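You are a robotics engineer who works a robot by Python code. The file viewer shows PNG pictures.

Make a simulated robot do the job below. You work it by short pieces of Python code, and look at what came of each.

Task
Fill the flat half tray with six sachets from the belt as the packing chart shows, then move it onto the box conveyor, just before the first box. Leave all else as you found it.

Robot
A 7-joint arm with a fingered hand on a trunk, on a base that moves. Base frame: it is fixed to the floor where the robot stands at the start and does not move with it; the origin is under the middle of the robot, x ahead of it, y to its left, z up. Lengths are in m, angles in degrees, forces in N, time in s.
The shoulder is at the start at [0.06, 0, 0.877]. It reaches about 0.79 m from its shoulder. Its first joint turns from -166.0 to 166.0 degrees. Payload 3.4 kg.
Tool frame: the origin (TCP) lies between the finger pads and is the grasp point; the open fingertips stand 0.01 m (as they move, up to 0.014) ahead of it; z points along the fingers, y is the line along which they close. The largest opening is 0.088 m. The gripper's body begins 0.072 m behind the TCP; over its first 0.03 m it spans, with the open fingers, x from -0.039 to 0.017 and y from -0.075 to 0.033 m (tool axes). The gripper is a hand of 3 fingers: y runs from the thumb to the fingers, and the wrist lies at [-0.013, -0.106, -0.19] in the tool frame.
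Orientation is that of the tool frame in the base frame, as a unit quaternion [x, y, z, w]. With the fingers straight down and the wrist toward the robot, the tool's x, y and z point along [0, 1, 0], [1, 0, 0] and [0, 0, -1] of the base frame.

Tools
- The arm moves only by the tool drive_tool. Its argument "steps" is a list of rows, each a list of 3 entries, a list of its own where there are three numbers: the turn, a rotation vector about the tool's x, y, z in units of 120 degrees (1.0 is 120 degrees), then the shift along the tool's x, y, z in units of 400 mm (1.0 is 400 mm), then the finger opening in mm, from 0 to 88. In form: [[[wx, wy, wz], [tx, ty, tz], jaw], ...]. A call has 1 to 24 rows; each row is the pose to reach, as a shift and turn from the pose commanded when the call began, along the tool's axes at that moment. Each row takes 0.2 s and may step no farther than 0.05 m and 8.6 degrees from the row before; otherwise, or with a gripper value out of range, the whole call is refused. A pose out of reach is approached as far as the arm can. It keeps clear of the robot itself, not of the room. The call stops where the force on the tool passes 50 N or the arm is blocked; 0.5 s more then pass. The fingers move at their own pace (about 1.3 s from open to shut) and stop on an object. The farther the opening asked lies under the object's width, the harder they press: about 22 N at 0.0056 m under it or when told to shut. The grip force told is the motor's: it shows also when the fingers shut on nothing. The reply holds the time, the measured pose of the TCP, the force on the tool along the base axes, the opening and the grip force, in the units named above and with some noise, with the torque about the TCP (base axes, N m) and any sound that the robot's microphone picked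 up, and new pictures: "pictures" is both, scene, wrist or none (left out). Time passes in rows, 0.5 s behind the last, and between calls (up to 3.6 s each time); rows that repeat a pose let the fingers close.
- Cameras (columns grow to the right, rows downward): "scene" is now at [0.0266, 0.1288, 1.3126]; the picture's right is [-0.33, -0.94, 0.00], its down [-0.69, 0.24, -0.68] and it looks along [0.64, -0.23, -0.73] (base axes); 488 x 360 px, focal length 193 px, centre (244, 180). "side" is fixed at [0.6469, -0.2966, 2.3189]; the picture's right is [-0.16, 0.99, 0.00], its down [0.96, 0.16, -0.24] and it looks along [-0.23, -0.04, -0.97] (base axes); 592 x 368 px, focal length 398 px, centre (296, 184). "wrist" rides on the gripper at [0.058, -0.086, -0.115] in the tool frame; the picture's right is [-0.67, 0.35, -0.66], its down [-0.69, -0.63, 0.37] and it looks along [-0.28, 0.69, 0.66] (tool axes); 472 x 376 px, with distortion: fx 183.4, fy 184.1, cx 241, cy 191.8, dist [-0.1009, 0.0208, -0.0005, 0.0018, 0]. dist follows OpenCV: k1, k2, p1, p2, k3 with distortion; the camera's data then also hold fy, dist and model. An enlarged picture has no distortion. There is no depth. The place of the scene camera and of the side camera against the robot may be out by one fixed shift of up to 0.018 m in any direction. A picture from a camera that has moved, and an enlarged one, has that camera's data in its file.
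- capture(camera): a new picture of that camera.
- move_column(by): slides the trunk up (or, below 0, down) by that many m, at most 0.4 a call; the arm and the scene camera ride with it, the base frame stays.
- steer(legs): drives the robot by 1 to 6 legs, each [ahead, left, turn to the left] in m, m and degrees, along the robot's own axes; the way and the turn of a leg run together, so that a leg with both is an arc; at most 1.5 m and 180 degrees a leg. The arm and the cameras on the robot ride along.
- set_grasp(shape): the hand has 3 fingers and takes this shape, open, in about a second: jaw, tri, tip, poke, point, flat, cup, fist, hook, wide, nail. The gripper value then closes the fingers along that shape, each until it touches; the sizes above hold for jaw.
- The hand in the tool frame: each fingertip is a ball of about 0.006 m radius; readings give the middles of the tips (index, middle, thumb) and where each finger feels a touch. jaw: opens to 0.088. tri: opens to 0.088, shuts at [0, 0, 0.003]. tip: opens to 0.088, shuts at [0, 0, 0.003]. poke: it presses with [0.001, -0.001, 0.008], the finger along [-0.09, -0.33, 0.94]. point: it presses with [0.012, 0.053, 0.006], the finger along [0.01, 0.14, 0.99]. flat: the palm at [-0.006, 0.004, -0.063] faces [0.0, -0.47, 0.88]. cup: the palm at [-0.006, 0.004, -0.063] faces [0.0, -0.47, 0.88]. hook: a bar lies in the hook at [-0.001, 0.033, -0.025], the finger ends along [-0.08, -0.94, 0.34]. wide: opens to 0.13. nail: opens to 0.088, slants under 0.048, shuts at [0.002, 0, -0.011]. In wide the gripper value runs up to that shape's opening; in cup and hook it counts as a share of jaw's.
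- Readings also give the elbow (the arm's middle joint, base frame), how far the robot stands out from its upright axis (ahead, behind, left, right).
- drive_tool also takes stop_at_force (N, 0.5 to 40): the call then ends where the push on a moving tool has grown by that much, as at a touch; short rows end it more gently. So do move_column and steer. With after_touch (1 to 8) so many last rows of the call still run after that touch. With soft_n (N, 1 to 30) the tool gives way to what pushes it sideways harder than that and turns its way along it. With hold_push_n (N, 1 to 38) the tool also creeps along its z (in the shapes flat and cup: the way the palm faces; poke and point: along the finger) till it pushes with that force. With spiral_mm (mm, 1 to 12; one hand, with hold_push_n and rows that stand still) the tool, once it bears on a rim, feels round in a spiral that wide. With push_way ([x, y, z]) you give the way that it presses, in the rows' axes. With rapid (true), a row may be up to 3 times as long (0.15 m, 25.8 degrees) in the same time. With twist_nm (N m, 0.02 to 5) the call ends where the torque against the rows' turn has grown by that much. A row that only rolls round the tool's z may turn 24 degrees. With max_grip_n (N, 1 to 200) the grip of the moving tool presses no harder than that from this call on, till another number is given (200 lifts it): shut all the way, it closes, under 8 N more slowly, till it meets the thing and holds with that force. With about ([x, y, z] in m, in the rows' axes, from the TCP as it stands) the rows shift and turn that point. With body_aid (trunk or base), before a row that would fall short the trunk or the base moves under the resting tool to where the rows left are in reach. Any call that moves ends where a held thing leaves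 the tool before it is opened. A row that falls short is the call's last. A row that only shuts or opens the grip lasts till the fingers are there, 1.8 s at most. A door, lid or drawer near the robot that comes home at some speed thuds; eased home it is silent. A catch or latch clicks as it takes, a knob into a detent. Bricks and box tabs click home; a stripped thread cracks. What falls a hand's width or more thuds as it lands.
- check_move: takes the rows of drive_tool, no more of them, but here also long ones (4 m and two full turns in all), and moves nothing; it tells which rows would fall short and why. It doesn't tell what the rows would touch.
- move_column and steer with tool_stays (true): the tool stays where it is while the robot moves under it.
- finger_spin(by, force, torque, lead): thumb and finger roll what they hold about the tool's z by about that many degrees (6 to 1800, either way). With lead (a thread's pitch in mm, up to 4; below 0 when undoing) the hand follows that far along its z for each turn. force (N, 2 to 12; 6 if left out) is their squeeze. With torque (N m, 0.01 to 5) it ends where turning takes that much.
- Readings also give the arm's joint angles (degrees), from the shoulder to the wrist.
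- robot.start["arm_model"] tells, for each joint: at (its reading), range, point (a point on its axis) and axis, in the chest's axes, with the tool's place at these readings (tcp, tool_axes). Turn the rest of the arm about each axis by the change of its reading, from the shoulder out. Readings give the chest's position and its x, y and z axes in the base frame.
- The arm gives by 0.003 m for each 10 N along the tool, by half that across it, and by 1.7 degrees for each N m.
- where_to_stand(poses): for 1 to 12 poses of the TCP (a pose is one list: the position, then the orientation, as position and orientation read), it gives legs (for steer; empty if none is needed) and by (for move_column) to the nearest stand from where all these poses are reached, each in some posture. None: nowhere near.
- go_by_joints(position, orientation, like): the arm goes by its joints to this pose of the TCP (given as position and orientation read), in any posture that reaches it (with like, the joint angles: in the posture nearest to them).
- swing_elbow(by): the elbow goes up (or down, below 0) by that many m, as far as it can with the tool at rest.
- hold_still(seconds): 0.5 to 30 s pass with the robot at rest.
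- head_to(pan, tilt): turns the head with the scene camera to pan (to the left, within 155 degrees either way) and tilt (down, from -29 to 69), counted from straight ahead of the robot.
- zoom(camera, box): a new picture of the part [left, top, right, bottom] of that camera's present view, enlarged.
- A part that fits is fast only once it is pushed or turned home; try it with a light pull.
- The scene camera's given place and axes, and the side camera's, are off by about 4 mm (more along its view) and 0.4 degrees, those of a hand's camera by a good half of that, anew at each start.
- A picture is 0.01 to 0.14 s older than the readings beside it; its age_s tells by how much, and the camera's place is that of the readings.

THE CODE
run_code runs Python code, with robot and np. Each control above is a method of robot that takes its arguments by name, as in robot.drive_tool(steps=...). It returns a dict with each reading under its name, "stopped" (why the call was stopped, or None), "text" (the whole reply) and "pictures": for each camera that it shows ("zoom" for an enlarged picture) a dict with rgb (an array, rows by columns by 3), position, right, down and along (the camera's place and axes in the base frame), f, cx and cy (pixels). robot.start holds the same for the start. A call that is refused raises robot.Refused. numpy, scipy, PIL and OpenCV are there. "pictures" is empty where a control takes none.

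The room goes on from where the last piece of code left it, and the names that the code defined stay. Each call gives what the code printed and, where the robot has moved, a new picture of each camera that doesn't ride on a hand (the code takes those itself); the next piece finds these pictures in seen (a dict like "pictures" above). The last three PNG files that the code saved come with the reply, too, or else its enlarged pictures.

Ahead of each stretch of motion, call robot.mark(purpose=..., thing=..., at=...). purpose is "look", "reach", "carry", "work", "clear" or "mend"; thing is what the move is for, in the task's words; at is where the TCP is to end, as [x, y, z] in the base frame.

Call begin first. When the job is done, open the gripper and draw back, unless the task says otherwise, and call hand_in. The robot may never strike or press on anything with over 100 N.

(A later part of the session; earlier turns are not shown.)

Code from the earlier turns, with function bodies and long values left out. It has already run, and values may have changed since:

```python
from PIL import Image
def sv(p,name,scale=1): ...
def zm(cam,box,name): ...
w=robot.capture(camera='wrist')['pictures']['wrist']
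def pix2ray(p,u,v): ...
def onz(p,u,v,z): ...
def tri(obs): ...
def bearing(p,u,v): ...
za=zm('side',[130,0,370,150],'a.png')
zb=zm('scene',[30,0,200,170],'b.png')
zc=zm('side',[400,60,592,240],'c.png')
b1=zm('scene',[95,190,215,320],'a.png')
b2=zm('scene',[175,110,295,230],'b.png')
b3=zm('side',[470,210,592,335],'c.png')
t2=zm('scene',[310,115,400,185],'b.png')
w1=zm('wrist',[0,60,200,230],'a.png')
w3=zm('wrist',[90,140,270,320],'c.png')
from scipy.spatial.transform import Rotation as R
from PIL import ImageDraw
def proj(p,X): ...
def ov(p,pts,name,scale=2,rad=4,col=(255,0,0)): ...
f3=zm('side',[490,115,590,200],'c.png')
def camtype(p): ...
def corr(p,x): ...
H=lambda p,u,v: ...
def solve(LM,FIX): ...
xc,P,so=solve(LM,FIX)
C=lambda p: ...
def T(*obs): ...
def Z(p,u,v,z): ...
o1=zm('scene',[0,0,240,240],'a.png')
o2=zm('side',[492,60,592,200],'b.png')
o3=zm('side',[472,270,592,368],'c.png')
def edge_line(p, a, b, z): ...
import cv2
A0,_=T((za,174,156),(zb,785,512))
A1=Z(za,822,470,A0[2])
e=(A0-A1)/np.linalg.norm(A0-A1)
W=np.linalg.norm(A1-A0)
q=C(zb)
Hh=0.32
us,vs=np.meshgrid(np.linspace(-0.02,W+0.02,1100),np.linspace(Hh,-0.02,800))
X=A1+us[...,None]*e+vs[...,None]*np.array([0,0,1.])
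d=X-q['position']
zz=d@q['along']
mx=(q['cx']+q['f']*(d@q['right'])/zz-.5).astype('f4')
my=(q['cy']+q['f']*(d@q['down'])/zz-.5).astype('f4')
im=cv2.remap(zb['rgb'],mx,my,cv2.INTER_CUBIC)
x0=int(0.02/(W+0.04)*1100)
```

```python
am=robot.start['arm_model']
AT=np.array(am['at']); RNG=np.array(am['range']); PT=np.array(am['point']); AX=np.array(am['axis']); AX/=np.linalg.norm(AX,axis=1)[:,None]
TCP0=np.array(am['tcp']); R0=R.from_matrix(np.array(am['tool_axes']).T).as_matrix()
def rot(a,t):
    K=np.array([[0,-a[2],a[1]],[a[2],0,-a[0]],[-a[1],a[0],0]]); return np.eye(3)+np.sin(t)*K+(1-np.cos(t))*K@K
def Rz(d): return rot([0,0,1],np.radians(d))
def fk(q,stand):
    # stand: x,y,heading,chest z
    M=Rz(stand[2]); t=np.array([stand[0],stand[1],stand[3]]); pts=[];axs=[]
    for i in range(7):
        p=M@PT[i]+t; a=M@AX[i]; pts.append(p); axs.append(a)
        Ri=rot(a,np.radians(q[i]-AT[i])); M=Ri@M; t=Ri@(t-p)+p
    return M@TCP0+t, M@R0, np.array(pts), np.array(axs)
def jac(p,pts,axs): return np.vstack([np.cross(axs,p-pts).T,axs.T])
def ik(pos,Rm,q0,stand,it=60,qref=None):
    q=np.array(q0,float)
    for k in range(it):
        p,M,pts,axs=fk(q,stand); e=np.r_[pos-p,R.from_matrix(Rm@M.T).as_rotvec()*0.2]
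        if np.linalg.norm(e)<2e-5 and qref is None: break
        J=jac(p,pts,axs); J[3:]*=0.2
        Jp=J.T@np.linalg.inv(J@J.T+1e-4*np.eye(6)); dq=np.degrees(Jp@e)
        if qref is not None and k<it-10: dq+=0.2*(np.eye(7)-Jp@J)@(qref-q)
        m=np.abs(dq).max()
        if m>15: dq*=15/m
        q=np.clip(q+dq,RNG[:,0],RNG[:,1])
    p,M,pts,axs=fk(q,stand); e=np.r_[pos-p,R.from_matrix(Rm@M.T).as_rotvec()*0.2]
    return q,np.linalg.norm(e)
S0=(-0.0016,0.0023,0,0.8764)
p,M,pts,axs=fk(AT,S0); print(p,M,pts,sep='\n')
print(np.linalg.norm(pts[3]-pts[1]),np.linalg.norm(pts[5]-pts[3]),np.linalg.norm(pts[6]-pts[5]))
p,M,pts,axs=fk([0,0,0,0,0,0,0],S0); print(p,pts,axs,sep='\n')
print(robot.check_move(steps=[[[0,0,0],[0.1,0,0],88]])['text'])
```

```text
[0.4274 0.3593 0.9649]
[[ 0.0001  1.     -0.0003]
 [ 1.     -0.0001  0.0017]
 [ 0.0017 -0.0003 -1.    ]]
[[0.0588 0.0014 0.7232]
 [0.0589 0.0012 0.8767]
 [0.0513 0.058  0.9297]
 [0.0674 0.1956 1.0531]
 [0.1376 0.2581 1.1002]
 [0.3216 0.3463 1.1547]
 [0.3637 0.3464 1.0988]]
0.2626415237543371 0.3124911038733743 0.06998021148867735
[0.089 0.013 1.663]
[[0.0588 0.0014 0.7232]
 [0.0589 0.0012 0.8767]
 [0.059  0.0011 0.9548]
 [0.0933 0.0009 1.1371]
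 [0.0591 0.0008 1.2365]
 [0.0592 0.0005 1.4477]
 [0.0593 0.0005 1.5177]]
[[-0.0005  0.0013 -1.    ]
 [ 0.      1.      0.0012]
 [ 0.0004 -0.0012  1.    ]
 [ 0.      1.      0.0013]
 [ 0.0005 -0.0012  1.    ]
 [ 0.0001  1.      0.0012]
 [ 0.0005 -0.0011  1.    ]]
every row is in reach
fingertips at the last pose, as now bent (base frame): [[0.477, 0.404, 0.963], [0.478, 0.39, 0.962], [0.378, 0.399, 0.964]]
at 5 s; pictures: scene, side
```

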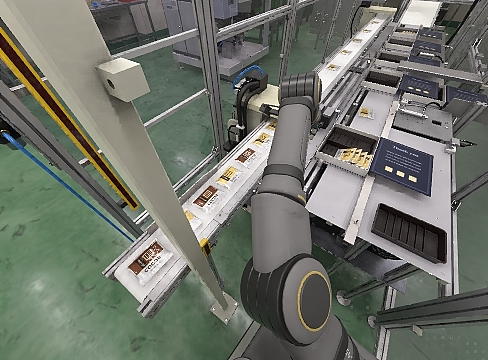

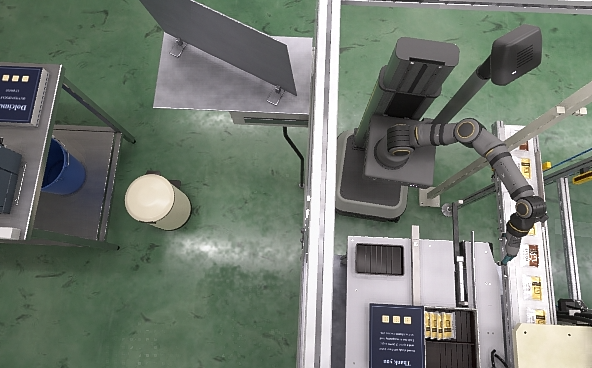

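```python
from scipy.optimize import minimize
YAW=6.3
EX=Rz(YAW)@np.array([1.,0,0]); EY=Rz(YAW)@np.array([0,1.,0]); EZ=np.array([0,0,1.])
SA={'C1':(-0.033,0.487,5),'B1':(0.078,0.500,4),'C2':(0.192,0.511,5.5),'B2':(0.300,0.518,6.5),'C3':(0.4144,0.5353,2.5),'B3':(0.5306,0.5485,4)}
def sframe(yaw): return Rz(yaw)   # columns: long axis, toward coloured edge, normal
def tool_in_s(sign,phi):
    # sign +1: thumb on -long side (tool y=+long). phi: wrist tilts toward coloured edge
    y=np.array([sign,0,0.]); z=np.array([0,-np.sin(np.radians(phi)),-np.cos(np.radians(phi))]); return np.array([np.cross(y,z),y,z]).T
def pframe(theta):
    # sachet in tray: coloured edge up, leaning to -y
    t=np.radians(theta); v=-EY*np.cos(t)+EZ*np.sin(t); l=-EX; return np.array([l,v,np.cross(l,v)]).T
TC=np.array([0.5135,-0.0055,0.7535])
def pick_pose(n,sign,phi=0,g=0.018):
    x,y,a=SA[n]; F=sframe(a); return np.array([x,y,0.8175])+F@[0,g,0], F@tool_in_s(sign,phi)
def place_pose(k,sign,phi=0,theta=52,g=0.018):
    foot=TC+EY*(-0.051+0.0204*k-0.006)+EZ*0.002; F=pframe(theta); return foot+F@[0,0.035+g,0], F@tool_in_s(sign,phi)
POLE=np.array([0.04,0.388])
def seg2d(a,b,c):
    a=a[:2];b=b[:2];d=b-a;t=np.clip((c-a)@d/max(d@d,1e-9),0,1);return np.linalg.norm(a+t*d-c)
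def pole_clear(q,stand):
    p,M,pts,axs=fk(q,stand); cam=p+M@[0.058,-0.086,-0.115]; palm=p+M@[-0.01,-0.02,-0.08]
    segs=[(pts[1],pts[3],.05),(pts[3]-axs[3]*.03,pts[3]+axs[3]*.03,.055),(pts[3],pts[4],.05),(pts[4],pts[5],.042),(pts[5]-axs[5]*.025,pts[5]+axs[5]*.025,.045),(pts[5],pts[6],.045),(pts[6],palm,.035),(cam,cam,.025),(p+M@[0,.06,0],p+M@[0,.05,-.06],.02),(p+M@[0,-.06,0],p+M@[0,-.05,-.07],.02)]
    return min(seg2d(a,b,POLE)-r-0.027 for a,b,r in segs)
def lim(q): return np.minimum(q-RNG[:,0],RNG[:,1]-q)
def family(pos,Rm,stand,seeds=None):
    out=[]
    b=np.degrees(np.arctan2(pos[1]-stand[1],pos[0]-stand[0]))-stand[2]
    for j3 in (-90,-60,-30,0,30,60,90):
        for j5 in (-90,0,90):
            q0=np.array([-b+0.45*j3,55,j3,70,j5,60,0.]); 
            q,e=ik(pos,Rm,q0,stand,it=25)
            if e<1e-3: out.append(q)
    return out
import time; t0=time.time()
stand=(0.08,0.08,0,1.03)
for name,(pos,Rm) in [(n+('T-' if sg>0 else 'T+'),pick_pose(n,sg)) for n in SA for sg in(1,-1)]+[('P%d from'%k+('T-' if sg>0 else 'T+'),place_pose(k,sg)) for k in(0,5) for sg in(1,-1)]:
    F=family(pos,Rm,stand)
    if not F: print(name,'none'); continue
    sc=[min(lim(q).min()/25,pole_clear(q,stand)/0.06) for q in F]; i=int(np.argmax(sc))
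    print(name,len(F),F[i].round(0),round(pole_clear(F[i],stand),3),lim(F[i]).min().round(0))
print(time.time()-t0)
```

```text
C1T- 14 [-138.   53.  -21.   76.  -17.   72.  126.] 0.051 26.0
C1T+ 20 [ -79.   47.   26.   90.   25.   47. -104.] 0.017 57.0
B1T- 21 [ 22. -74. 108.  90.  35.  64.  84.] 0.028 10.0
B1T+ 19 [ -55.   54.   42.   87.    5.   54. -102.] 0.08 60.0
C2T- 21 [-49.  68.  68.  97. -96.  93. 136.] 0.033 22.0
C2T+ 16 [ -47.   60.   41.   74.   -1.   68. -110.] 0.116 47.0
B2T- 21 [-55.  47.  36.  95. -76.  63. 123.] 0.104 49.0
B2T+ 16 [ -49.   69.   30.   49.    4.   86. -122.] 0.169 29.0
C3T- 20 [-47.  56.  35.  78. -77.  62. 109.] 0.167 53.0
C3T+ none
B3T- 18 [-56.  66.   6.  50. -46.  51.  79.] 0.146 48.0
B3T+ none
P0 fromT- 15 [   2.   62.    2.   78.  -46.   88. -145.] 0.248 27.0
P0 fromT+ 19 [-62.  80. -65. 135.  -5. -30.  25.] 0.175 12.0
P5 fromT- 13 [ -23.   63.  -16.   79.  -23.   88. -147.] 0.248 25.0
P5 fromT+ 19 [-92.  96. -68. 137. -51. -20.  93.] 0.042 10.0
5.324746131896973
at 5 s; pictures: none, as the robot has not moved
```

```python
def sweep(pos,Rm,stand,step=6):
    b=np.degrees(np.arctan2(pos[1]-stand[1],pos[0]-stand[0]))-stand[2]
    out=[]
    for j5,j6,j7 in ((0,60,-100),(-40,60,90),(0,-30,0),(0,60,0),(60,60,-60)):
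        q,e=ik(pos,Rm,[-b,55,0,80,j5,j6,j7],stand,it=30)
        if e>1e-3 or q[1]<0: continue
        if any(np.abs(o-q).max()<10 for o in out): continue
        out.append(q)
        for sgn in (1,-1):
            qq=q.copy(); prev=None
            for k in range(40):
                p,M,pts,axs=fk(qq,stand); n=np.linalg.svd(jac(p,pts,axs))[2][-1]
                if prev is None: n*=sgn
                elif n@prev<0: n=-n
                prev=n; qq,e=ik(pos,Rm,qq+n*step*1.5,stand,it=4)
                if e>1e-3 or lim(qq).min()<1 or abs(qq[2])>110: break
                out.append(qq)
    return out
def selfclear(q,stand):
    p,M,pts,axs=fk(q,stand); Rb=Rz(stand[2]); o=np.array([stand[0],stand[1],stand[3]])
    L=lambda X:Rb.T@(X-o); c=1
    for X in [pts[3],pts[4],pts[5],pts[6],(pts[1]+pts[3])/2,(pts[4]+pts[5])/2]:
        x=L(X); c=min(c,np.linalg.norm(x[:2]-[-0.06,0.16])-0.075)
        c=min(c,X[2]-0.80-0.05)
    return c
def score(q,stand): return min(lim(q).min()/30,pole_clear(q,stand)/0.06,selfclear(q,stand)/0.05,(q[3]-10)/30)
def best(pos,Rm,stand):
    F=sweep(pos,Rm,stand)
    if not F: return None,-1
    sc=[score(q,stand) for q in F]; i=int(np.argmax(sc)); return F[i],sc[i]
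POSES=[('B3T-',pick_pose('B3',1)),('C3T-',pick_pose('C3',1)),('B2T+',pick_pose('B2',-1)),('B1T+',pick_pose('B1',-1)),('C1T+',pick_pose('C1',-1)),('P0T+',place_pose(0,1)),('P2T+',place_pose(2,1)),('P2T-',place_pose(2,-1)),('P5T-',place_pose(5,-1))]
t0=time.time()
for stand in [(0.08,0.08,0,1.03),(0.04,0.08,0,1.03),(0.04,0.08,0,1.11),(0.08,0.08,0,1.11),(0.04,0.08,0,0.95),(0.08,0.03,0,1.03)]:
    print(stand)
    for n,(pos,Rm) in POSES:
        q,s_=best(pos,Rm,stand); print('  ',n,round(s_,2),None if q is None else (q.round(0),round(pole_clear(q,stand),3)))
print(time.time()-t0)
```

```text
(0.08, 0.08, 0, 1.03)
   B3T- 1.32 (array([-42.,  71.,  39.,  50., -79.,  61.,  86.]), np.float64(0.196))
   C3T- 2.03 (array([-59.,  51.,  16.,  78., -62.,  53., 105.]), np.float64(0.125))
   B2T+ 0.97 (array([ -48.,   69.,   30.,   49.,    3.,   86., -122.]), np.float64(0.17))
   B1T+ 1.34 (array([ -71.,   47.,   19.,   87.,   27.,   57., -116.]), np.float64(0.08))
   C1T+ 0.28 (array([-62.,  58.,  52.,  90.,  -7.,  45., -84.]), np.float64(0.017))
   P0T+ 0.39 (array([ -20.,   67.,  -30.,   78.,  -19.,   79., -160.]), np.float64(0.248))
   P2T+ 0.39 (array([ -25.,   66.,  -29.,   79.,  -17.,   81., -157.]), np.float64(0.248))
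   P2T- 0.35 (array([-82., 106., -70., 137., -35., -32.,  81.]), np.float64(0.089))
   P5T- 0.35 (array([-91.,  94., -68., 137., -48., -19.,  89.]), np.float64(0.044))
(0.04, 0.08, 0, 1.03)
   B3T- 0.67 (array([-44.,  80.,  42.,  30., -79.,  63.,  73.]), np.float64(0.152))
   C3T- 1.95 (array([-50.,  56.,  26.,  72., -70.,  57., 102.]), np.float64(0.125))
   B2T+ 0.64 (array([ -49.,   78.,   31.,   31.,    0.,   96., -124.]), np.float64(0.131))
   B1T+ 1.34 (array([-36.,  75.,  72.,  86., -35.,  63., -82.]), np.float64(0.08))
   C1T+ 0.28 (array([-54.,  60.,  57.,  91., -13.,  48., -84.]), np.float64(0.017))
   P0T+ 0.39 (array([ -11.,   72.,  -21.,   62.,  -26.,   88., -160.]), np.float64(0.238))
   P2T+ 0.39 (array([ -19.,   73.,  -26.,   63.,  -19.,   89., -159.]), np.float64(0.237))
   P2T- 0.64 (array([-72.,  96., -71., 128., -34., -25.,  70.]), np.float64(0.093))
   P5T- 0.63 (array([-82.,  89., -69., 128., -49., -15.,  84.]), np.float64(0.048))
(0.04, 0.08, 0, 1.11)
   B3T- -1 None
   C3T- 1.73 (array([-56.,  66.,  15.,  68., -68.,  49., 107.]), np.float64(0.104))
   B2T+ -1 None
   B1T+ 1.34 (array([-45.,  73.,  52.,  82., -18.,  53., -98.]), np.float64(0.08))
   C1T+ 0.28 (array([-61.,  67.,  46.,  88.,  -8.,  41., -94.]), np.float64(0.017))
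   P0T+ 0.39 (array([ -10.,   88.,  -23.,   47.,  -21.,   87., -158.]), np.float64(0.238))
   P2T+ 0.39 (array([ -14.,   87.,  -21.,   49.,  -20.,   89., -155.]), np.float64(0.238))
   P2T- 0.79 (array([ -20.,   58.,  -19.,  119., -136.,   46.,  125.]), np.float64(0.236))
   P5T- 0.79 (array([ -31.,   58.,  -18.,  119., -122.,   46.,  120.]), np.float64(0.224))
(0.08, 0.08, 0, 1.11)
   B3T- 1.1 (array([-44.,  82.,  38.,  43., -85.,  57.,  89.]), np.float64(0.19))
   C3T- 1.87 (array([-63.,  62.,  11.,  74., -65.,  48., 112.]), np.float64(0.114))
   B2T+ 1.08 (array([ -54.,   79.,   18.,   42.,   12.,   82., -129.]), np.float64(0.151))
   B1T+ 1.34 (array([-50.,  72.,  51.,  84., -17.,  49., -95.]), np.float64(0.08))
   C1T+ 0.28 (array([-67.,  68.,  45.,  86.,  -7.,  39., -90.]), np.float64(0.017))
   P0T+ 0.39 (array([ -12.,   79.,  -20.,   67.,  -25.,   78., -152.]), np.float64(0.248))
   P2T+ 0.39 (array([ -20.,   80.,  -24.,   69.,  -17.,   80., -152.]), np.float64(0.248))
   P2T- 0.66 (array([-72.,  98., -55., 127.,   5., -22.,  39.]), np.float64(0.119))
   P5T- 0.65 (array([-86.,  98., -55., 127., -15., -12.,  65.]), np.float64(0.059))
(0.04, 0.08, 0, 0.95)
   B3T- 0.54 (array([-66.,  74., -48.,  26.,  18.,  61.,  51.]), np.float64(0.105))
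   C3T- 1.84 (array([-53.,  46.,  21.,  71., -58.,  60.,  92.]), np.float64(0.114))
   B2T+ 0.36 (array([ -50.,   71.,   31.,   28.,    2.,  104., -120.]), np.float64(0.126))
   B1T+ 1.34 (array([-33.,  74.,  84.,  85., -38.,  74., -74.]), np.float64(0.08))
   C1T+ 0.28 (array([-44.,  81.,  92.,  90., -51.,  69., -56.]), np.float64(0.017))
   P0T+ 0.39 (array([-12.,  60., -22.,  68., 151., -92.,  16.]), np.float64(0.238))
   P2T+ 0.39 (array([ -16.,   59.,  -20.,   69.,  -28.,   95., -160.]), np.float64(0.238))
   P2T- 0.5 (array([-74.,  92., -85., 132., -55., -32.,  80.]), np.float64(0.094))
   P5T- 0.5 (array([-86.,  94., -86., 132., -74., -29., 103.]), np.float64(0.039))
(0.08, 0.03, 0, 1.03)
   B3T- -1 None
   C3T- 1.57 (array([-55.,  66.,  35.,  57., 105., -67., -79.]), np.float64(0.164))
   B2T+ -1 None
   B1T+ 1.34 (array([-52.,  75.,  65.,  69., -27.,  65., -85.]), np.float64(0.08))
   C1T+ 0.28 (array([-68.,  67.,  52.,  72., -12.,  54., -83.]), np.float64(0.017))
   P0T+ 0.39 (array([ -25.,   67.,  -29.,   77.,  -16.,   83., -157.]), np.float64(0.294))
   P2T+ 0.39 (array([ -33.,   69.,  -34.,   77.,   -8.,   85., -158.]), np.float64(0.286))
   P2T- 0.38 (array([-91., 101., -70., 136., -51., -25.,  96.]), np.float64(0.08))
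   P5T- 0.46 (array([-96.,  86., -67., 133., -83., -10., 122.]), np.float64(0.051))
18.432934522628784
at 5 s; pictures: none, as the robot has not moved
```

```python
def jpath(q0,q1,stand,n=30):
    p0=fk(q0,stand)[0];p1=fk(q1,stand)[0];dev=0;zmin=9;pc=9;sc=9;tr=[]
    for t in np.linspace(0,1,n):
        q=q0+(q1-q0)*t;p,M,pts,ax=fk(q,stand);d=p1-p0;u=np.clip((p-p0)@d/max(d@d,1e-9),0,1)
        dev=max(dev,np.linalg.norm(p0+u*d-p));zmin=min(zmin,p[2]);pc=min(pc,pole_clear(q,stand));sc=min(sc,selfclear(q,stand));tr.append(p)
    return round(dev,3),round(zmin,3),round(pc,3),round(sc,3),np.array(tr)
stand=(0.07,0.075,0,1.07)
pos,Rm=pick_pose('B3',1); pos=pos+[0,0,0.08]
F=sweep(pos,Rm,stand); F.sort(key=lambda q:(q[5]>0,q[2]))
for q in F[::2]:
    print(q.round(0),jpath(AT,q,stand)[:4])
```

```text
[ -80.   95. -107.   43.   84.   68.   38.] (np.float64(0.359), np.float64(0.897), np.float64(0.056), np.float64(0.025))
[-81.  91. -96.  43.  72.  64.  39.] (np.float64(0.345), np.float64(0.898), np.float64(0.056), np.float64(0.024))
[-81.  86. -84.  43.  60.  60.  41.] (np.float64(0.334), np.float64(0.898), np.float64(0.056), np.float64(0.022))
[-80.  81. -73.  43.  47.  57.  44.] (np.float64(0.325), np.float64(0.898), np.float64(0.056), np.float64(0.021))
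[-79.  77. -62.  43.  34.  54.  48.] (np.float64(0.318), np.float64(0.898), np.float64(0.056), np.float64(0.02))
[-76.  73. -52.  43.  21.  52.  52.] (np.float64(0.31), np.float64(0.897), np.float64(0.056), np.float64(0.02))
[-73.  70. -41.  43.   8.  51.  56.] (np.float64(0.303), np.float64(0.898), np.float64(0.056), np.float64(0.02))
[-69.  68. -30.  43.  -5.  51.  61.] (np.float64(0.296), np.float64(0.898), np.float64(0.056), np.float64(0.019))
[-65.  66. -19.  43. -17.  52.  65.] (np.float64(0.288), np.float64(0.898), np.float64(0.056), np.float64(0.019))
[-61.  65.  -7.  43. -29.  53.  69.] (np.float64(0.281), np.float64(0.898), np.float64(0.056), np.float64(0.02))
[-56.  65.   5.  43. -42.  55.  73.] (np.float64(0.273), np.float64(0.898), np.float64(0.056), np.float64(0.021))
[-52.  66.  17.  43. -54.  58.  76.] (np.float64(0.265), np.float64(0.898), np.float64(0.056), np.float64(0.022))
[-47.  68.  29.  43. -65.  61.  78.] (np.float64(0.256), np.float64(0.898), np.float64(0.056), np.float64(0.023))
[-43.  70.  41.  43. -77.  65.  79.] (np.float64(0.249), np.float64(0.898), np.float64(0.056), np.float64(0.025))
[-40.  74.  53.  43. -89.  69.  80.] (np.float64(0.242), np.float64(0.898), np.float64(0.056), np.float64(0.027))
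[ -37.   78.   65.   43. -100.   73.   79.] (np.float64(0.236), np.float64(0.898), np.float64(0.056), np.float64(0.028))
[ -35.   83.   77.   43. -112.   77.   78.] (np.float64(0.233), np.float64(0.898), np.float64(0.056), np.float64(0.03))
[ -35.   88.   89.   43. -124.   81.   76.] (np.float64(0.231), np.float64(0.897), np.float64(0.056), np.float64(0.03))
[ -35.   93.  101.   43. -135.   84.   73.] (np.float64(0.232), np.float64(0.898), np.float64(0.056), np.float64(0.031))
at 5 s; pictures: none, as the robot has not moved
```

```python
for stand in [(0.07,0.075,0,0.877),(0.07,0.075,0,0.95)]:
  for n,sg,h in [('B3',1,0.08),('B3',1,0.14),('B2',1,0.08),('B2',1,0.14),('B2',-1,0.1),('B1',-1,0.1)]:
    pos,Rm=pick_pose(n,sg); pos=pos+[0,0,h]
    F=[q for q in sweep(pos,Rm,stand,step=10) if q[5]>0]
    if not F: print(n,sg,h,'none'); continue
    J=[jpath(AT,q,stand,15)[:4] for q in F]; i=int(np.argmin([j[0] for j in J]))
    print(stand[3],n,sg,h,F[i].round(0),[float(a) for a in J[i]])
```

```text
B3 1 0.08 none
B3 1 0.14 none
0.877 B2 1 0.08 [-34.  49.  84.  77. -85. 101.  99.] [0.162, 0.897, 0.056, 0.019]
0.877 B2 1 0.14 [-39.  47.  86.  66. -87. 108.  91.] [0.174, 0.957, 0.056, 0.017]
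B2 -1 0.1 none
0.877 B1 -1 0.1 [-44.  61.  95.  64. -30.  92. -65.] [0.165, 0.917, 0.056, 0.019]
0.95 B3 1 0.08 [-47.  70.  62.  23. -89.  81.  63.] [0.285, 0.897, 0.056, 0.023]
B3 1 0.14 none
0.95 B2 1 0.08 [-33.  49.  75.  87. -84.  91. 107.] [0.146, 0.897, 0.056, 0.02]
0.95 B2 1 0.14 [-34.  48.  81.  79. -83.  98. 100.] [0.16, 0.957, 0.056, 0.019]
B2 -1 0.1 none
0.95 B1 -1 0.1 [-39.  66.  91.  76. -32.  82. -68.] [0.16, 0.917, 0.056, 0.022]
at 5 s; pictures: none, as the robot has not moved
```

```python
for stand in [(0.07,0.075,0,1.03),(0.07,0.075,0,1.07),(0.06,0.075,0,1.09)]:
  for n,sg,h in [('B2',1,0.08),('B2',1,0.12),('C3',1,0.1)]:
    pos,Rm=pick_pose(n,sg); pos=pos+[0,0,h]
    F=[q for q in sweep(pos,Rm,stand,step=10) if q[5]>0]
    for j3 in (20,40,60):
        q=min(F,key=lambda q:abs(q[2]-j3)); print(stand[3],n,sg,h,q.round(0),[float(a) for a in jpath(AT,q,stand,15)[:4]])
for z in (0.70,0.73,0.76): print(z,Z(zc,612,583,z),Z(zc,636,583,z),Z(zc,650,580,z))
print('rod',T((b3,478,122),(w3,274,708)))
print('peg',T((b3,440,550),(w3,662,206),(t2,143,468)))
print('box corner',T((b3,505,583),(w3,652,141),(t2,98,369)),T((b3,192,566),(t2,628,573)))
print('bar screws',T((b3,412,333),(w3,537,414)),T((b3,419,434),(w3,589,313),(t2,53,631)))
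```

```text
1.03 B2 1 0.08 [-70.  33.  16.  93. -54.  59. 106.] [0.175, 0.897, 0.053, 0.004]
1.03 B2 1 0.08 [-54.  37.  36.  93. -66.  66. 111.] [0.154, 0.897, 0.055, 0.01]
1.03 B2 1 0.08 [-41.  46.  56.  93. -78.  76. 114.] [0.138, 0.897, 0.056, 0.017]
1.03 B2 1 0.12 [-70.  29.  15.  90. -50.  63. 101.] [0.184, 0.938, 0.053, 0.002]
1.03 B2 1 0.12 [-54.  33.  36.  90. -61.  69. 106.] [0.162, 0.937, 0.054, 0.008]
1.03 B2 1 0.12 [-41.  41.  56.  90. -73.  78. 109.] [0.145, 0.937, 0.056, 0.015]
1.03 C3 1 0.1 [-57.  43.  18.  73. -54.  62.  92.] [0.203, 0.917, 0.056, 0.012]
1.03 C3 1 0.1 [-45.  47.  39.  73. -69.  69.  97.] [0.184, 0.917, 0.056, 0.017]
1.03 C3 1 0.1 [-35.  56.  59.  73. -85.  79.  99.] [0.17, 0.917, 0.056, 0.022]
1.07 B2 1 0.08 [-68.  38.  17.  94. -59.  57. 112.] [0.167, 0.897, 0.055, 0.006]
1.07 B2 1 0.08 [-53.  43.  37.  94. -72.  65. 117.] [0.148, 0.898, 0.056, 0.012]
1.07 B2 1 0.08 [-41.  52.  56.  94. -85.  76. 119.] [0.134, 0.898, 0.056, 0.019]
1.07 B2 1 0.12 [-70.  33.  16.  93. -54.  59. 106.] [0.175, 0.937, 0.053, 0.004]
1.07 B2 1 0.12 [-54.  37.  36.  93. -66.  66. 111.] [0.154, 0.937, 0.055, 0.01]
1.07 B2 1 0.12 [-41.  46.  56.  93. -78.  76. 114.] [0.138, 0.937, 0.056, 0.017]
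1.07 C3 1 0.1 [-55.  47.  22.  75. -60.  60.  98.] [0.195, 0.917, 0.056, 0.014]
1.07 C3 1 0.1 [-43.  52.  42.  75. -76.  68. 102.] [0.178, 0.917, 0.056, 0.019]
1.07 C3 1 0.1 [-34.  62.  61.  75. -91.  78. 103.] [0.166, 0.917, 0.056, 0.024]
1.09 B2 1 0.08 [-62.  42.  24.  93. -66.  57. 116.] [0.159, 0.898, 0.049, 0.009]
1.09 B2 1 0.08 [-48.  48.  43.  93. -79.  67. 119.] [0.142, 0.898, 0.049, 0.016]
1.09 B2 1 0.08 [-37.  59.  61.  93. -93.  79. 120.] [0.133, 0.898, 0.049, 0.022]
1.09 B2 1 0.12 [-64.  36.  22.  93. -60.  59. 110.] [0.166, 0.937, 0.049, 0.007]
1.09 B2 1 0.12 [-49.  42.  42.  93. -72.  67. 114.] [0.146, 0.938, 0.049, 0.013]
1.09 B2 1 0.12 [-38.  52.  60.  93. -86.  79. 116.] [0.134, 0.938, 0.049, 0.02]
1.09 C3 1 0.1 [-56.  49.  19.  74. -60.  57.  98.] [0.199, 0.917, 0.049, 0.015]
1.09 C3 1 0.1 [-44.  55.  39.  74. -76.  66. 102.] [0.182, 0.917, 0.049, 0.019]
1.09 C3 1 0.1 [-35.  64.  58.  74. -92.  76. 103.] [0.17, 0.917, 0.049, 0.025]
0.7 [0.2295 0.2795 0.7   ] [0.2256 0.3034 0.7   ] [0.2203 0.3172 0.7   ]
0.73 [0.2371 0.2687 0.73  ] [0.2334 0.2922 0.73  ] [0.2281 0.3058 0.73  ]
0.76 [0.2448 0.258  0.76  ] [0.2411 0.281  0.76  ] [0.236  0.2943 0.76  ]
rod (array([0.3463, 0.341 , 0.7644]), array([0.0007, 0.0007]))
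peg (array([0.6236, 0.3286, 0.7743]), array([0.0006, 0.0006, 0.0003]))
box corner (array([0.6371, 0.3615, 0.7955]), array([0.001 , 0.0008, 0.0012])) (array([0.6579, 0.1677, 0.7973]), array([0.0006, 0.0006]))
bar screws (array([0.4886, 0.314 , 0.7449]), array([0.0003, 0.0003])) (array([0.5522, 0.3217, 0.7459]), array([0.0003, 0.0003, 0.0003]))
at 5 s; pictures: none, as the robot has not moved
```

```python
g1=zm('scene',[186,155,250,215],'a.png'); sv(g1,'a.png',2)
g2=zm('scene',[120,232,180,292],'b.png'); sv(g2,'b.png',2)
def ortho(p,x0,x1,y0,y1,z,s=4000,name=None,frame=None,grid=0.01):
    q=C(p); nx=int((x1-x0)*s); ny=int((y1-y0)*s)
    xs=x0+(np.arange(nx)+.5)/s; ys=y1-(np.arange(ny)+.5)/s
    Xg,Yg=np.meshgrid(xs,ys); X=np.stack([Xg,Yg,np.full_like(Xg,z)],-1)
    if frame is not None: X=frame[0]+X@frame[1].T
    d=X-q['position']; zz=d@q['along']; a=(d@q['right'])/zz; b=(d@q['down'])/zz
    if 'dist' in q:
        k1,k2,p1,p2,k3=q['dist']; r2=a*a+b*b; f=1+k1*r2+k2*r2*r2; a,b=a*f+2*p1*a*b+p2*(r2+2*a*a),b*f+p1*(r2+2*b*b)+2*p2*a*b
    im=cv2.remap(p['rgb'],(q['cx']+q['f']*a-.5).astype('f4'),(q['cy']+q.get('fy',q['f'])*b-.5).astype('f4'),cv2.INTER_CUBIC)
    im=Image.fromarray(im); dr=ImageDraw.Draw(im,'RGBA')
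    if grid:
        for x in np.arange(np.ceil(x0/grid),x1/grid):
            dr.line([((x*grid-x0)*s,0),((x*grid-x0)*s,ny)],fill=(0,0,255,60))
            if x%2==0: dr.text(((x*grid-x0)*s+2,2),'%d'%round(x*grid*1000),fill=(255,0,0,255))
        for y in np.arange(np.ceil(y0/grid),y1/grid):
            dr.line([(0,(y1-y*grid)*s),(nx,(y1-y*grid)*s)],fill=(0,0,255,60))
            if y%2==0: dr.text((2,(y1-y*grid)*s+1),'%d'%round(y*grid*1000),fill=(255,0,0,255))
    if name: im.save(name)
    return im
ortho(g1,0.10,0.39,0.45,0.59,0.8175,name='c.png')
```

```text
a.png {'position': array([0.0078, 0.217 , 1.3079]), 'right': array([ 0.6416, -0.7671,  0.0014]), 'down': array([-0.5878, -0.4928, -0.6416]), 'along': array([ 0.4928,  0.4108, -0.767 ]), 'f': 1157.5, 'cx': 400.0, 'cy': 150.0, 'age_s': 0.038} (360, 488, 3)
b.png {'position': array([0.0078, 0.217 , 1.3079]), 'right': array([ 0.6416, -0.7671,  0.0014]), 'down': array([-0.5878, -0.4928, -0.6416]), 'along': array([ 0.4928,  0.4108, -0.767 ]), 'f': 1157.5, 'cx': 808.0, 'cy': -312.0, 'age_s': 0.038} (360, 488, 3)
at 5 s; pictures: a.png, b.png, c.png
```

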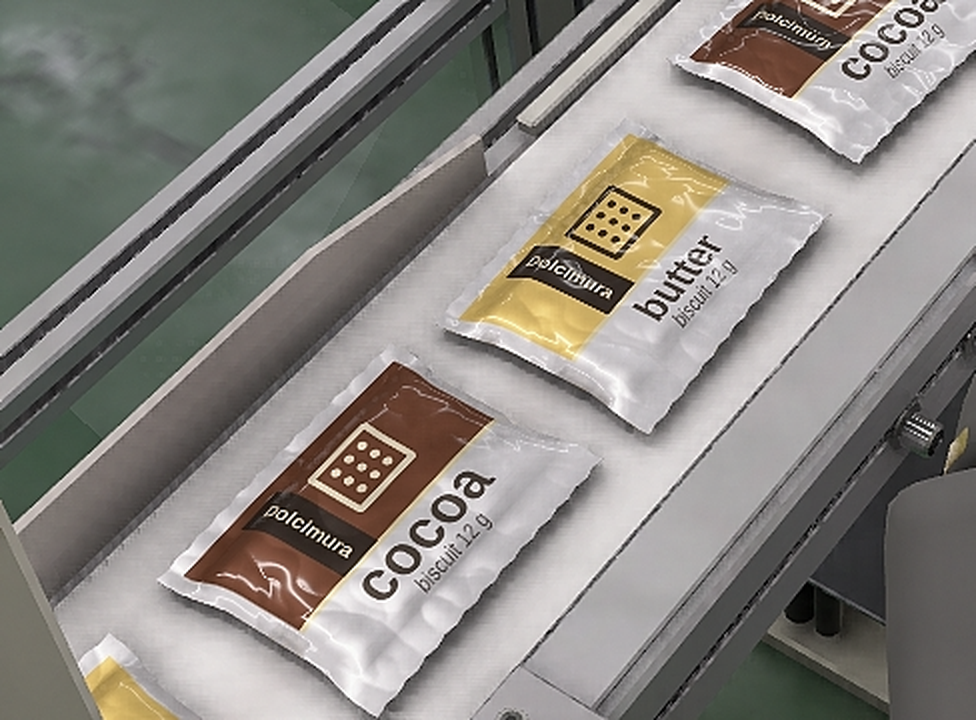

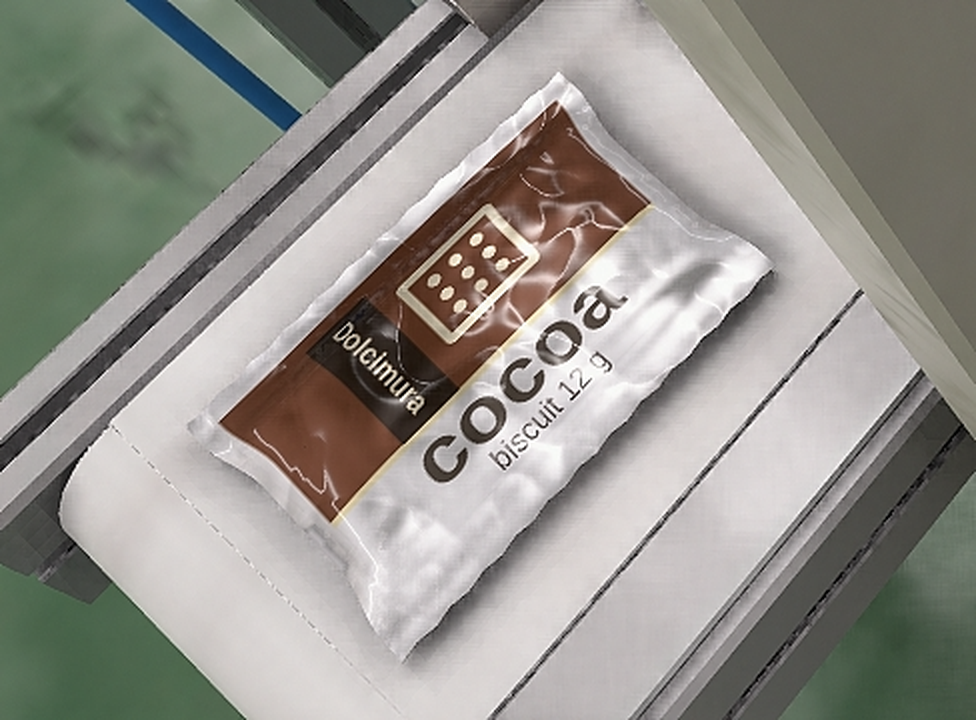

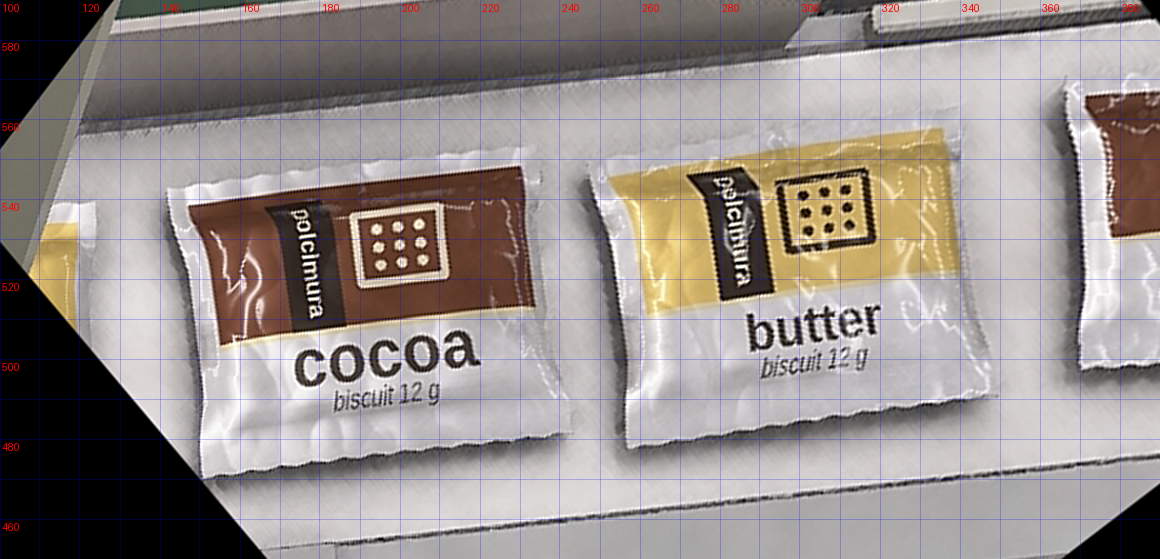

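```python
SA.update({'C2':(0.1923,0.512,6.8),'B2':(0.2983,0.5198,7.7)})
last=None
def show(r,keys=('time_s','position','orientation','ft_force','gripper_width','grasp_force','joint angles','stopped')):
    global last; last=r
    print({k:r.get(k) for k in keys})
def cur_stand(r):
    c=r['chest position']; return (c[0],c[1],r['robot x, y, heading'][2],c[2])
robot.mark(purpose='reach',thing='first butter sachet',at=[0.498,0.435,1.16])
r=robot.head_to(pan=12,tilt=58)
r=robot.move_column(by=0.195); show(r)
r=robot.steer(legs=[[0.07,0.075,0]]); print(r['text']); last=r
```

```text
{'time_s': 8.9, 'position': [0.4285, 0.359, 1.1599], 'orientation': [0.707, 0.707, -0.001, 0.001], 'ft_force': [0.6, 0.2, 0.1], 'gripper_width': 0.0876, 'grasp_force': 0.1, 'joint angles': [82.6, -47.4, 90.6, 66.3, 33.7, 71.8, 26.1], 'stopped': None}
time_s: 10.4
position: [0.4971, 0.4321, 1.1578]
orientation: [0.707, 0.707, -0.001, 0.001]
ft_force: [-0.5, 0.1, 0.0]
ft_torque: [-0.03, 0.0, 0.02]
gripper_width: 0.0876
grasp_force: 0.0
shape: jaw
fingertips: [[0.0048, 0.0493, 0.0016], [-0.0092, 0.0494, 0.0027], [0.0003, -0.05, 0.0015]]
joint angles: [82.7, -47.4, 90.7, 66.2, 33.7, 71.9, 26.1]
elbow: [0.1382, 0.2677, 1.2443]
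trunk travel left (down, up): [-0.543, 0.047]
robot x, y, heading: [0.0707, 0.0725, -0.0]
stands out: [0.492, 0.279, 0.437, 0.279]
chest position: [0.0676, 0.0749, 1.0704]
chest axes: [[1.0, -0.0001, 0.0004], [0.0001, 1.0, -0.0015], [-0.0004, 0.0015, 1.0]]
head pan, tilt: [11.9, 57.9]
at 10 s; pictures: scene, side
```

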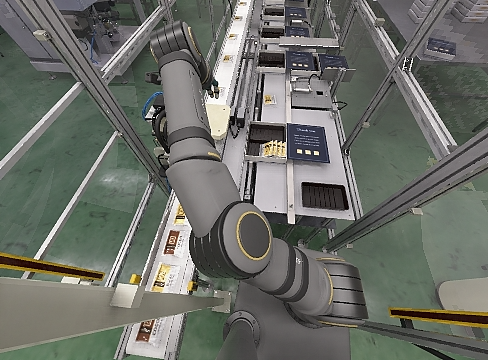

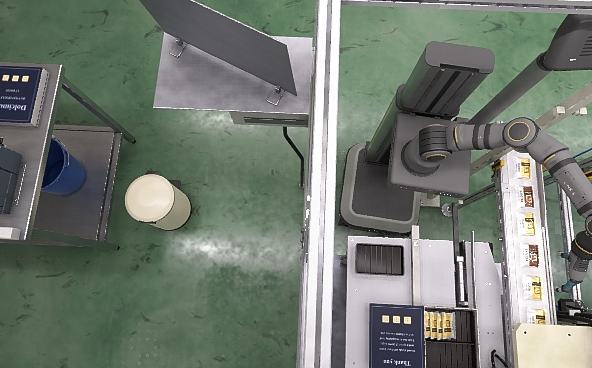

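```python
h1=zm('side',[480,180,570,245],'a.png'); h2=zm('side',[485,240,580,305],'b.png'); h3=zm('side',[475,130,565,195],'c.png')
ims=[ortho(h3,-0.09,0.15,0.43,0.57,0.8175),ortho(h1,0.10,0.39,0.45,0.59,0.8175),ortho(h2,0.33,0.62,0.48,0.61,0.8175)]
def vstack(ims,name):
    W=max(i.width for i in ims); o=Image.new('RGB',(W,sum(i.height for i in ims))); y=0
    for i in ims: o.paste(i,(0,y)); y+=i.height
    o.save(name)
vstack(ims[1:],'a.png')
k1=zm('scene',[255,160,365,235],'b.png'); ov(k1,[],'b.png')
k1c=C(k1); ov(k1c,[P[n] for n in ('S1','S2','S3','bolt','rail1','rail2','corner')],'b.png')
k2=zm('scene',[125,195,215,295],'c.png'); sv(k2,'c.png',2)
print([(n,(proj(k1c,P[n])*2).round(0)) for n in ('S1','S2','S3','bolt','rail1','rail2','corner')])
```

```text
a.png {'position': array([ 0.6469, -0.2966,  2.3189]), 'right': array([-0.1611,  0.9869,  0.    ]), 'down': array([ 0.9592,  0.1565, -0.2356]), 'along': array([-0.2326, -0.0379, -0.9718]), 'f': 2252.7, 'cx': -1000.5, 'cy': 22.6, 'age_s': 0.081} (368, 592, 3)
b.png {'position': array([ 0.6469, -0.2966,  2.3189]), 'right': array([-0.1611,  0.9869,  0.    ]), 'down': array([ 0.9592,  0.1565, -0.2356]), 'along': array([-0.2326, -0.0379, -0.9718]), 'f': 2252.7, 'cx': -1043.0, 'cy': -317.0, 'age_s': 0.081} (368, 592, 3)
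c.png {'position': array([ 0.6469, -0.2966,  2.3189]), 'right': array([-0.1611,  0.9869,  0.    ]), 'down': array([ 0.9592,  0.1565, -0.2356]), 'along': array([-0.2326, -0.0379, -0.9718]), 'f': 2252.7, 'cx': -972.2, 'cy': 305.7, 'age_s': 0.081} (368, 592, 3)
b.png {'position': array([0.0859, 0.2498, 1.4892]), 'right': array([ 0.2068, -0.9784,  0.0015]), 'down': array([-0.829 , -0.1761, -0.5309]), 'along': array([ 0.5197,  0.1085, -0.8474]), 'f': 855.9, 'cx': -48.8, 'cy': 102.4, 'age_s': 0.04} (360, 488, 3)
c.png {'position': array([0.0859, 0.2498, 1.4892]), 'right': array([ 0.2068, -0.9784,  0.0015]), 'down': array([-0.829 , -0.1761, -0.5309]), 'along': array([ 0.5197,  0.1085, -0.8474]), 'f': 694.5, 'cx': 510.4, 'cy': -54.0, 'age_s': 0.04} (360, 488, 3)
[('S1', array([837., 522.])), ('S2', array([735., 178.])), ('S3', array([183., 451.])), ('bolt', array([328., 426.])), ('rail1', array([356., 597.])), ('rail2', array([293., 591.])), ('corner', array([886., 562.]))]
at 10 s; pictures: a.png, b.png, c.png
```

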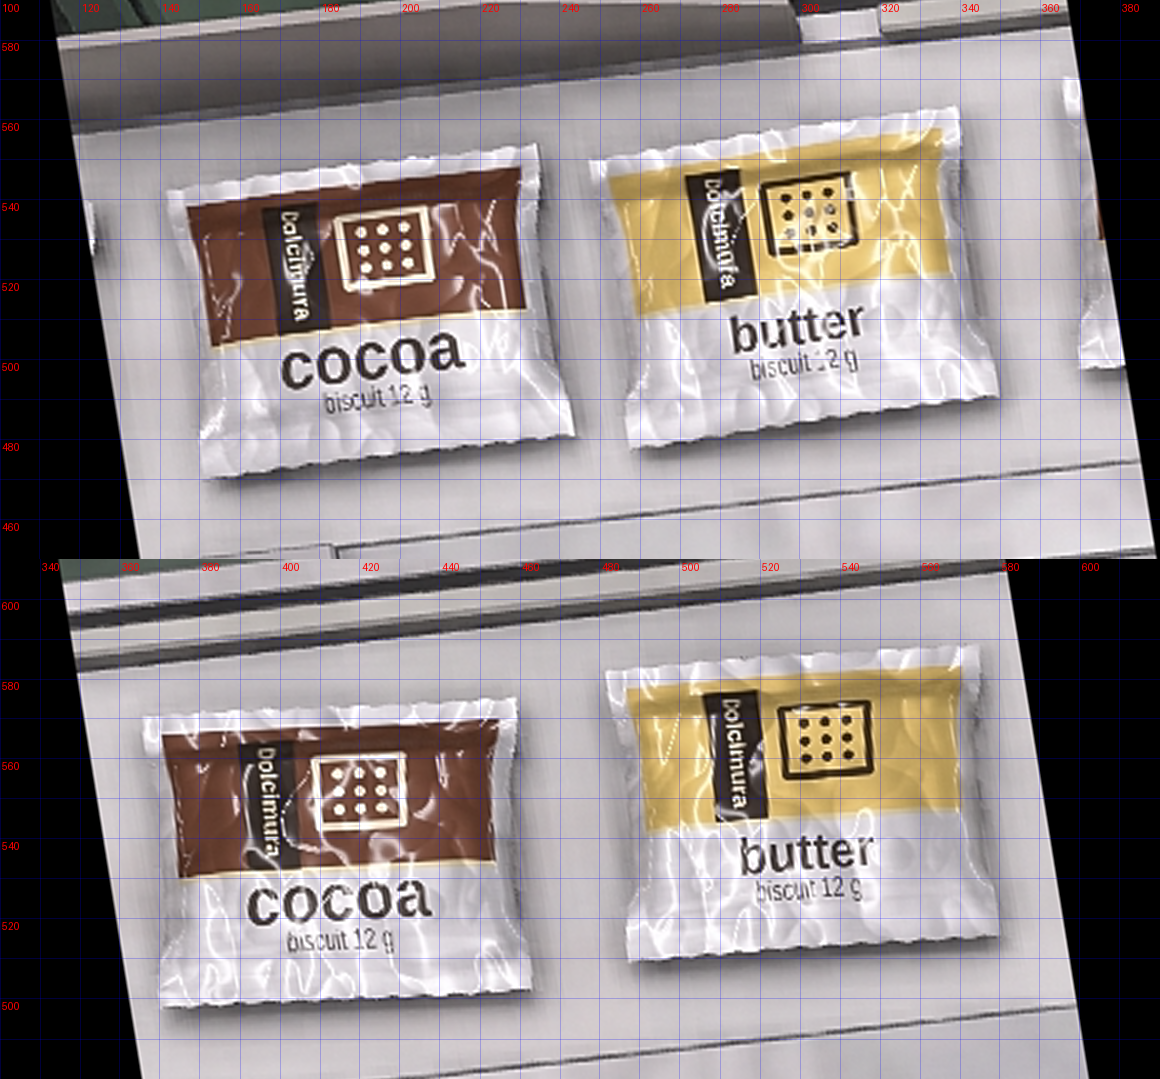

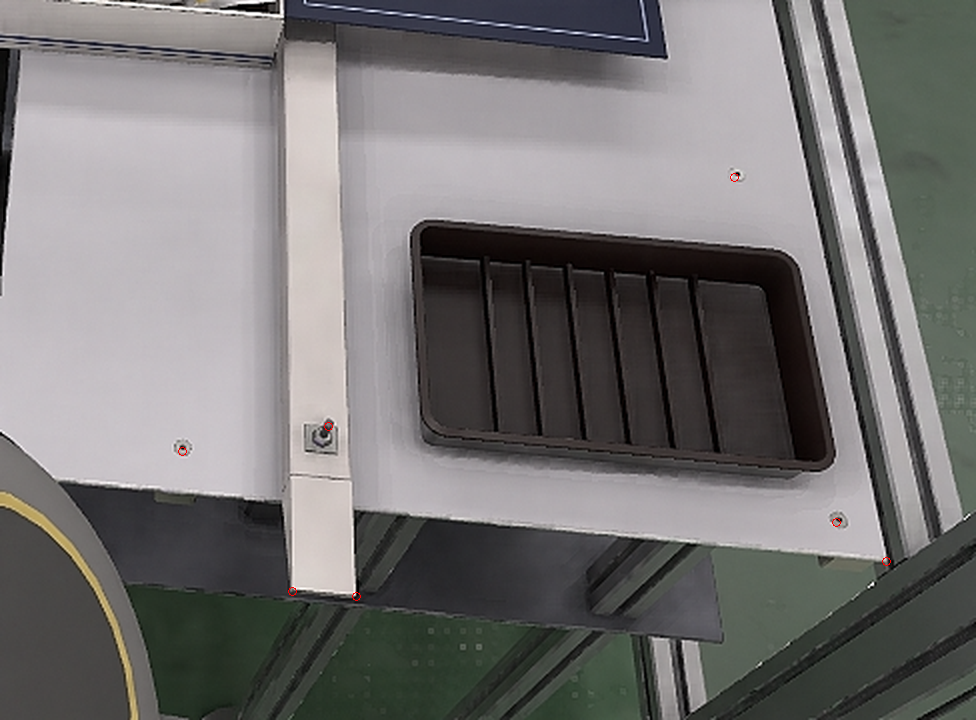

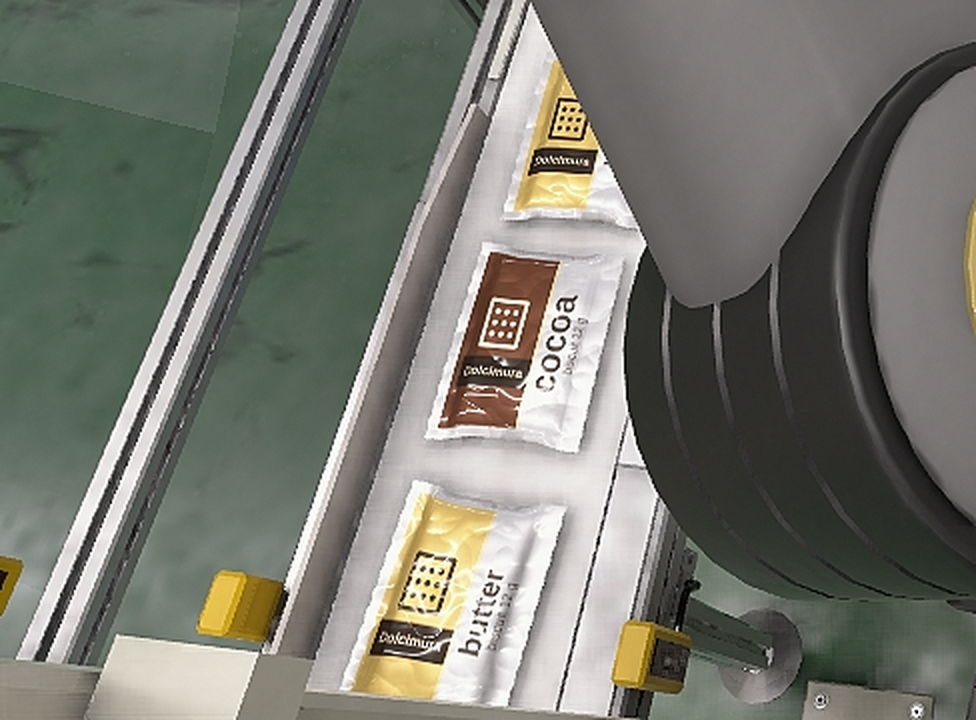

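```python
SA.update({'C2':(0.1926,0.5116,7.2),'B2':(0.2986,0.5203,8.0),'C3':(0.4146,0.5362,2.9),'B3':(0.5309,0.5486,4.0)})
stand=cur_stand(last)
pos,Rm=pick_pose('B2',1,g=0.016); pos=pos+[0,0,0.085]
q,e=ik(pos,Rm,[-50,45,41,94,-75,67,117],stand); print(q,e,jpath(np.array(last['joint angles']),q,stand)[:4])
robot.mark(purpose='reach',thing='first butter sachet',at=pos.round(4).tolist())
r=robot.set_grasp(shape='wide'); print(r['fingertips'],r['gripper_width'])
r=robot.go_by_joints(position=pos.tolist(),orientation=R.from_matrix(Rm).as_quat().tolist(),like=q.tolist())
print(r['text']); last=r; CMD=(pos.copy(),Rm.copy())
w=robot.capture(camera='wrist')['pictures']['wrist']; sv(w,'a.png',2)
```

```text
[-49.5832  43.3725  42.1193  94.183  -74.6235  66.4561 115.9006] 1.6910623142888083e-06 (np.float64(0.144), np.float64(0.902), np.float64(0.053), np.float64(0.013))
[[0.005, 0.0684, -0.0124], [-0.0088, 0.0688, -0.0102], [-0.0017, -0.0703, -0.013]] 0.1292
Traceback (most recent call last):
  File "code26", line 8, in <module>
    r=robot.go_by_joints(position=pos.tolist(),orientation=R.from_matrix(Rm).as_quat().tolist(),like=q.tolist())
Refused: it found no way there; nothing moved
at 11 s; pictures: scene, side
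```

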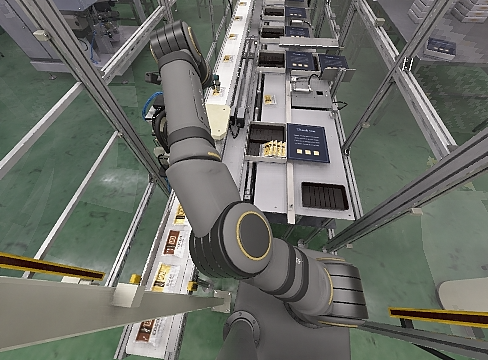

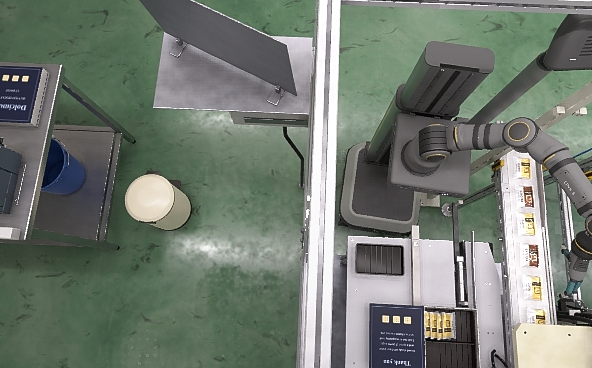

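```python
last=r
def pose_of(r): return np.array(r['position']),R.from_quat(r['orientation']).as_matrix()
CMD=pose_of(last)
def row(base,pos,Rm,jaw):
    p0,M0=base
    return [(np.degrees(R.from_matrix(M0.T@Rm).as_rotvec())/120).round(5).tolist(),(M0.T@(pos-p0)/0.4).round(5).tolist(),float(jaw)]
print(robot.check_move(steps=[row(CMD,pos,Rm,110)])['text'])
print('mast',[Z(o2,355,335,z) for z in (0.72,)],[Z(o2,610,65,z) for z in (1.2,1.25,1.3)])
q0=np.array(last['joint angles'])
for t in np.linspace(0,1,9):
    qq=q0+(q-q0)*t; p,M,pts,ax=fk(qq,stand); print(qq.round(0),'tcp',p.round(2),'elb',pts[3].round(2),'wr',pts[5].round(2),'z',M[:,2].round(2))
```

```text
would fall short: row 1 (row 1: the arm would meet the robot's body; short by 0.018 m and 0.0 degrees; another posture of the arm reaches the last pose; with body_aid the robot looks for a place from which the rows are in reach)
fingertips at the last pose, as now bent (base frame): [[0.365, 0.551, 0.916], [0.367, 0.537, 0.914], [0.228, 0.526, 0.916]]
mast [array([-0.0988,  0.1737,  0.72  ])] [array([-0.0706,  0.1665,  1.2   ]), array([-0.0387,  0.1456,  1.25  ]), array([-0.0068,  0.1247,  1.3   ])]
[ 83. -47.  91.  66.  34.  72.  26.] tcp [0.5  0.43 1.16] elb [0.14 0.27 1.25] wr [0.39 0.42 1.35] z [-0. -0. -1.]
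[ 66. -36.  85.  70.  20.  71.  37.] tcp [0.45 0.42 1.23] elb [0.1  0.23 1.28] wr [0.33 0.39 1.41] z [ 0.09  0.13 -0.99]
[ 50. -25.  79.  73.   7.  71.  49.] tcp [0.43 0.4  1.27] elb [0.09 0.17 1.31] wr [0.3  0.36 1.45] z [ 0.1   0.25 -0.96]
[ 33. -13.  72.  77.  -7.  70.  60.] tcp [0.43 0.39 1.28] elb [0.1  0.13 1.33] wr [0.31 0.33 1.45] z [ 0.07  0.33 -0.94]
[ 17.  -2.  66.  80. -20.  69.  71.] tcp [0.44 0.39 1.24] elb [0.14 0.1  1.33] wr [0.33 0.33 1.42] z [ 0.01  0.35 -0.94]
[  0.   9.  60.  84. -34.  68.  82.] tcp [0.44 0.42 1.18] elb [0.19 0.1  1.32] wr [0.35 0.37 1.37] z [-0.05  0.31 -0.95]
[-17.  21.  54.  87. -48.  68.  93.] tcp [0.42 0.46 1.1 ] elb [0.23 0.13 1.31] wr [0.33 0.42 1.29] z [-0.08  0.22 -0.97]
[-33.  32.  48.  91. -61.  67. 105.] tcp [0.37 0.51 1.  ] elb [0.25 0.18 1.28] wr [0.28 0.48 1.2 ] z [-0.07  0.1  -0.99]
[-50.  43.  42.  94. -75.  66. 116.] tcp [0.3  0.54 0.9 ] elb [0.24 0.24 1.24] wr [0.19 0.51 1.09] z [ 0.  0. -1.]
at 11 s; pictures: scene, side
```

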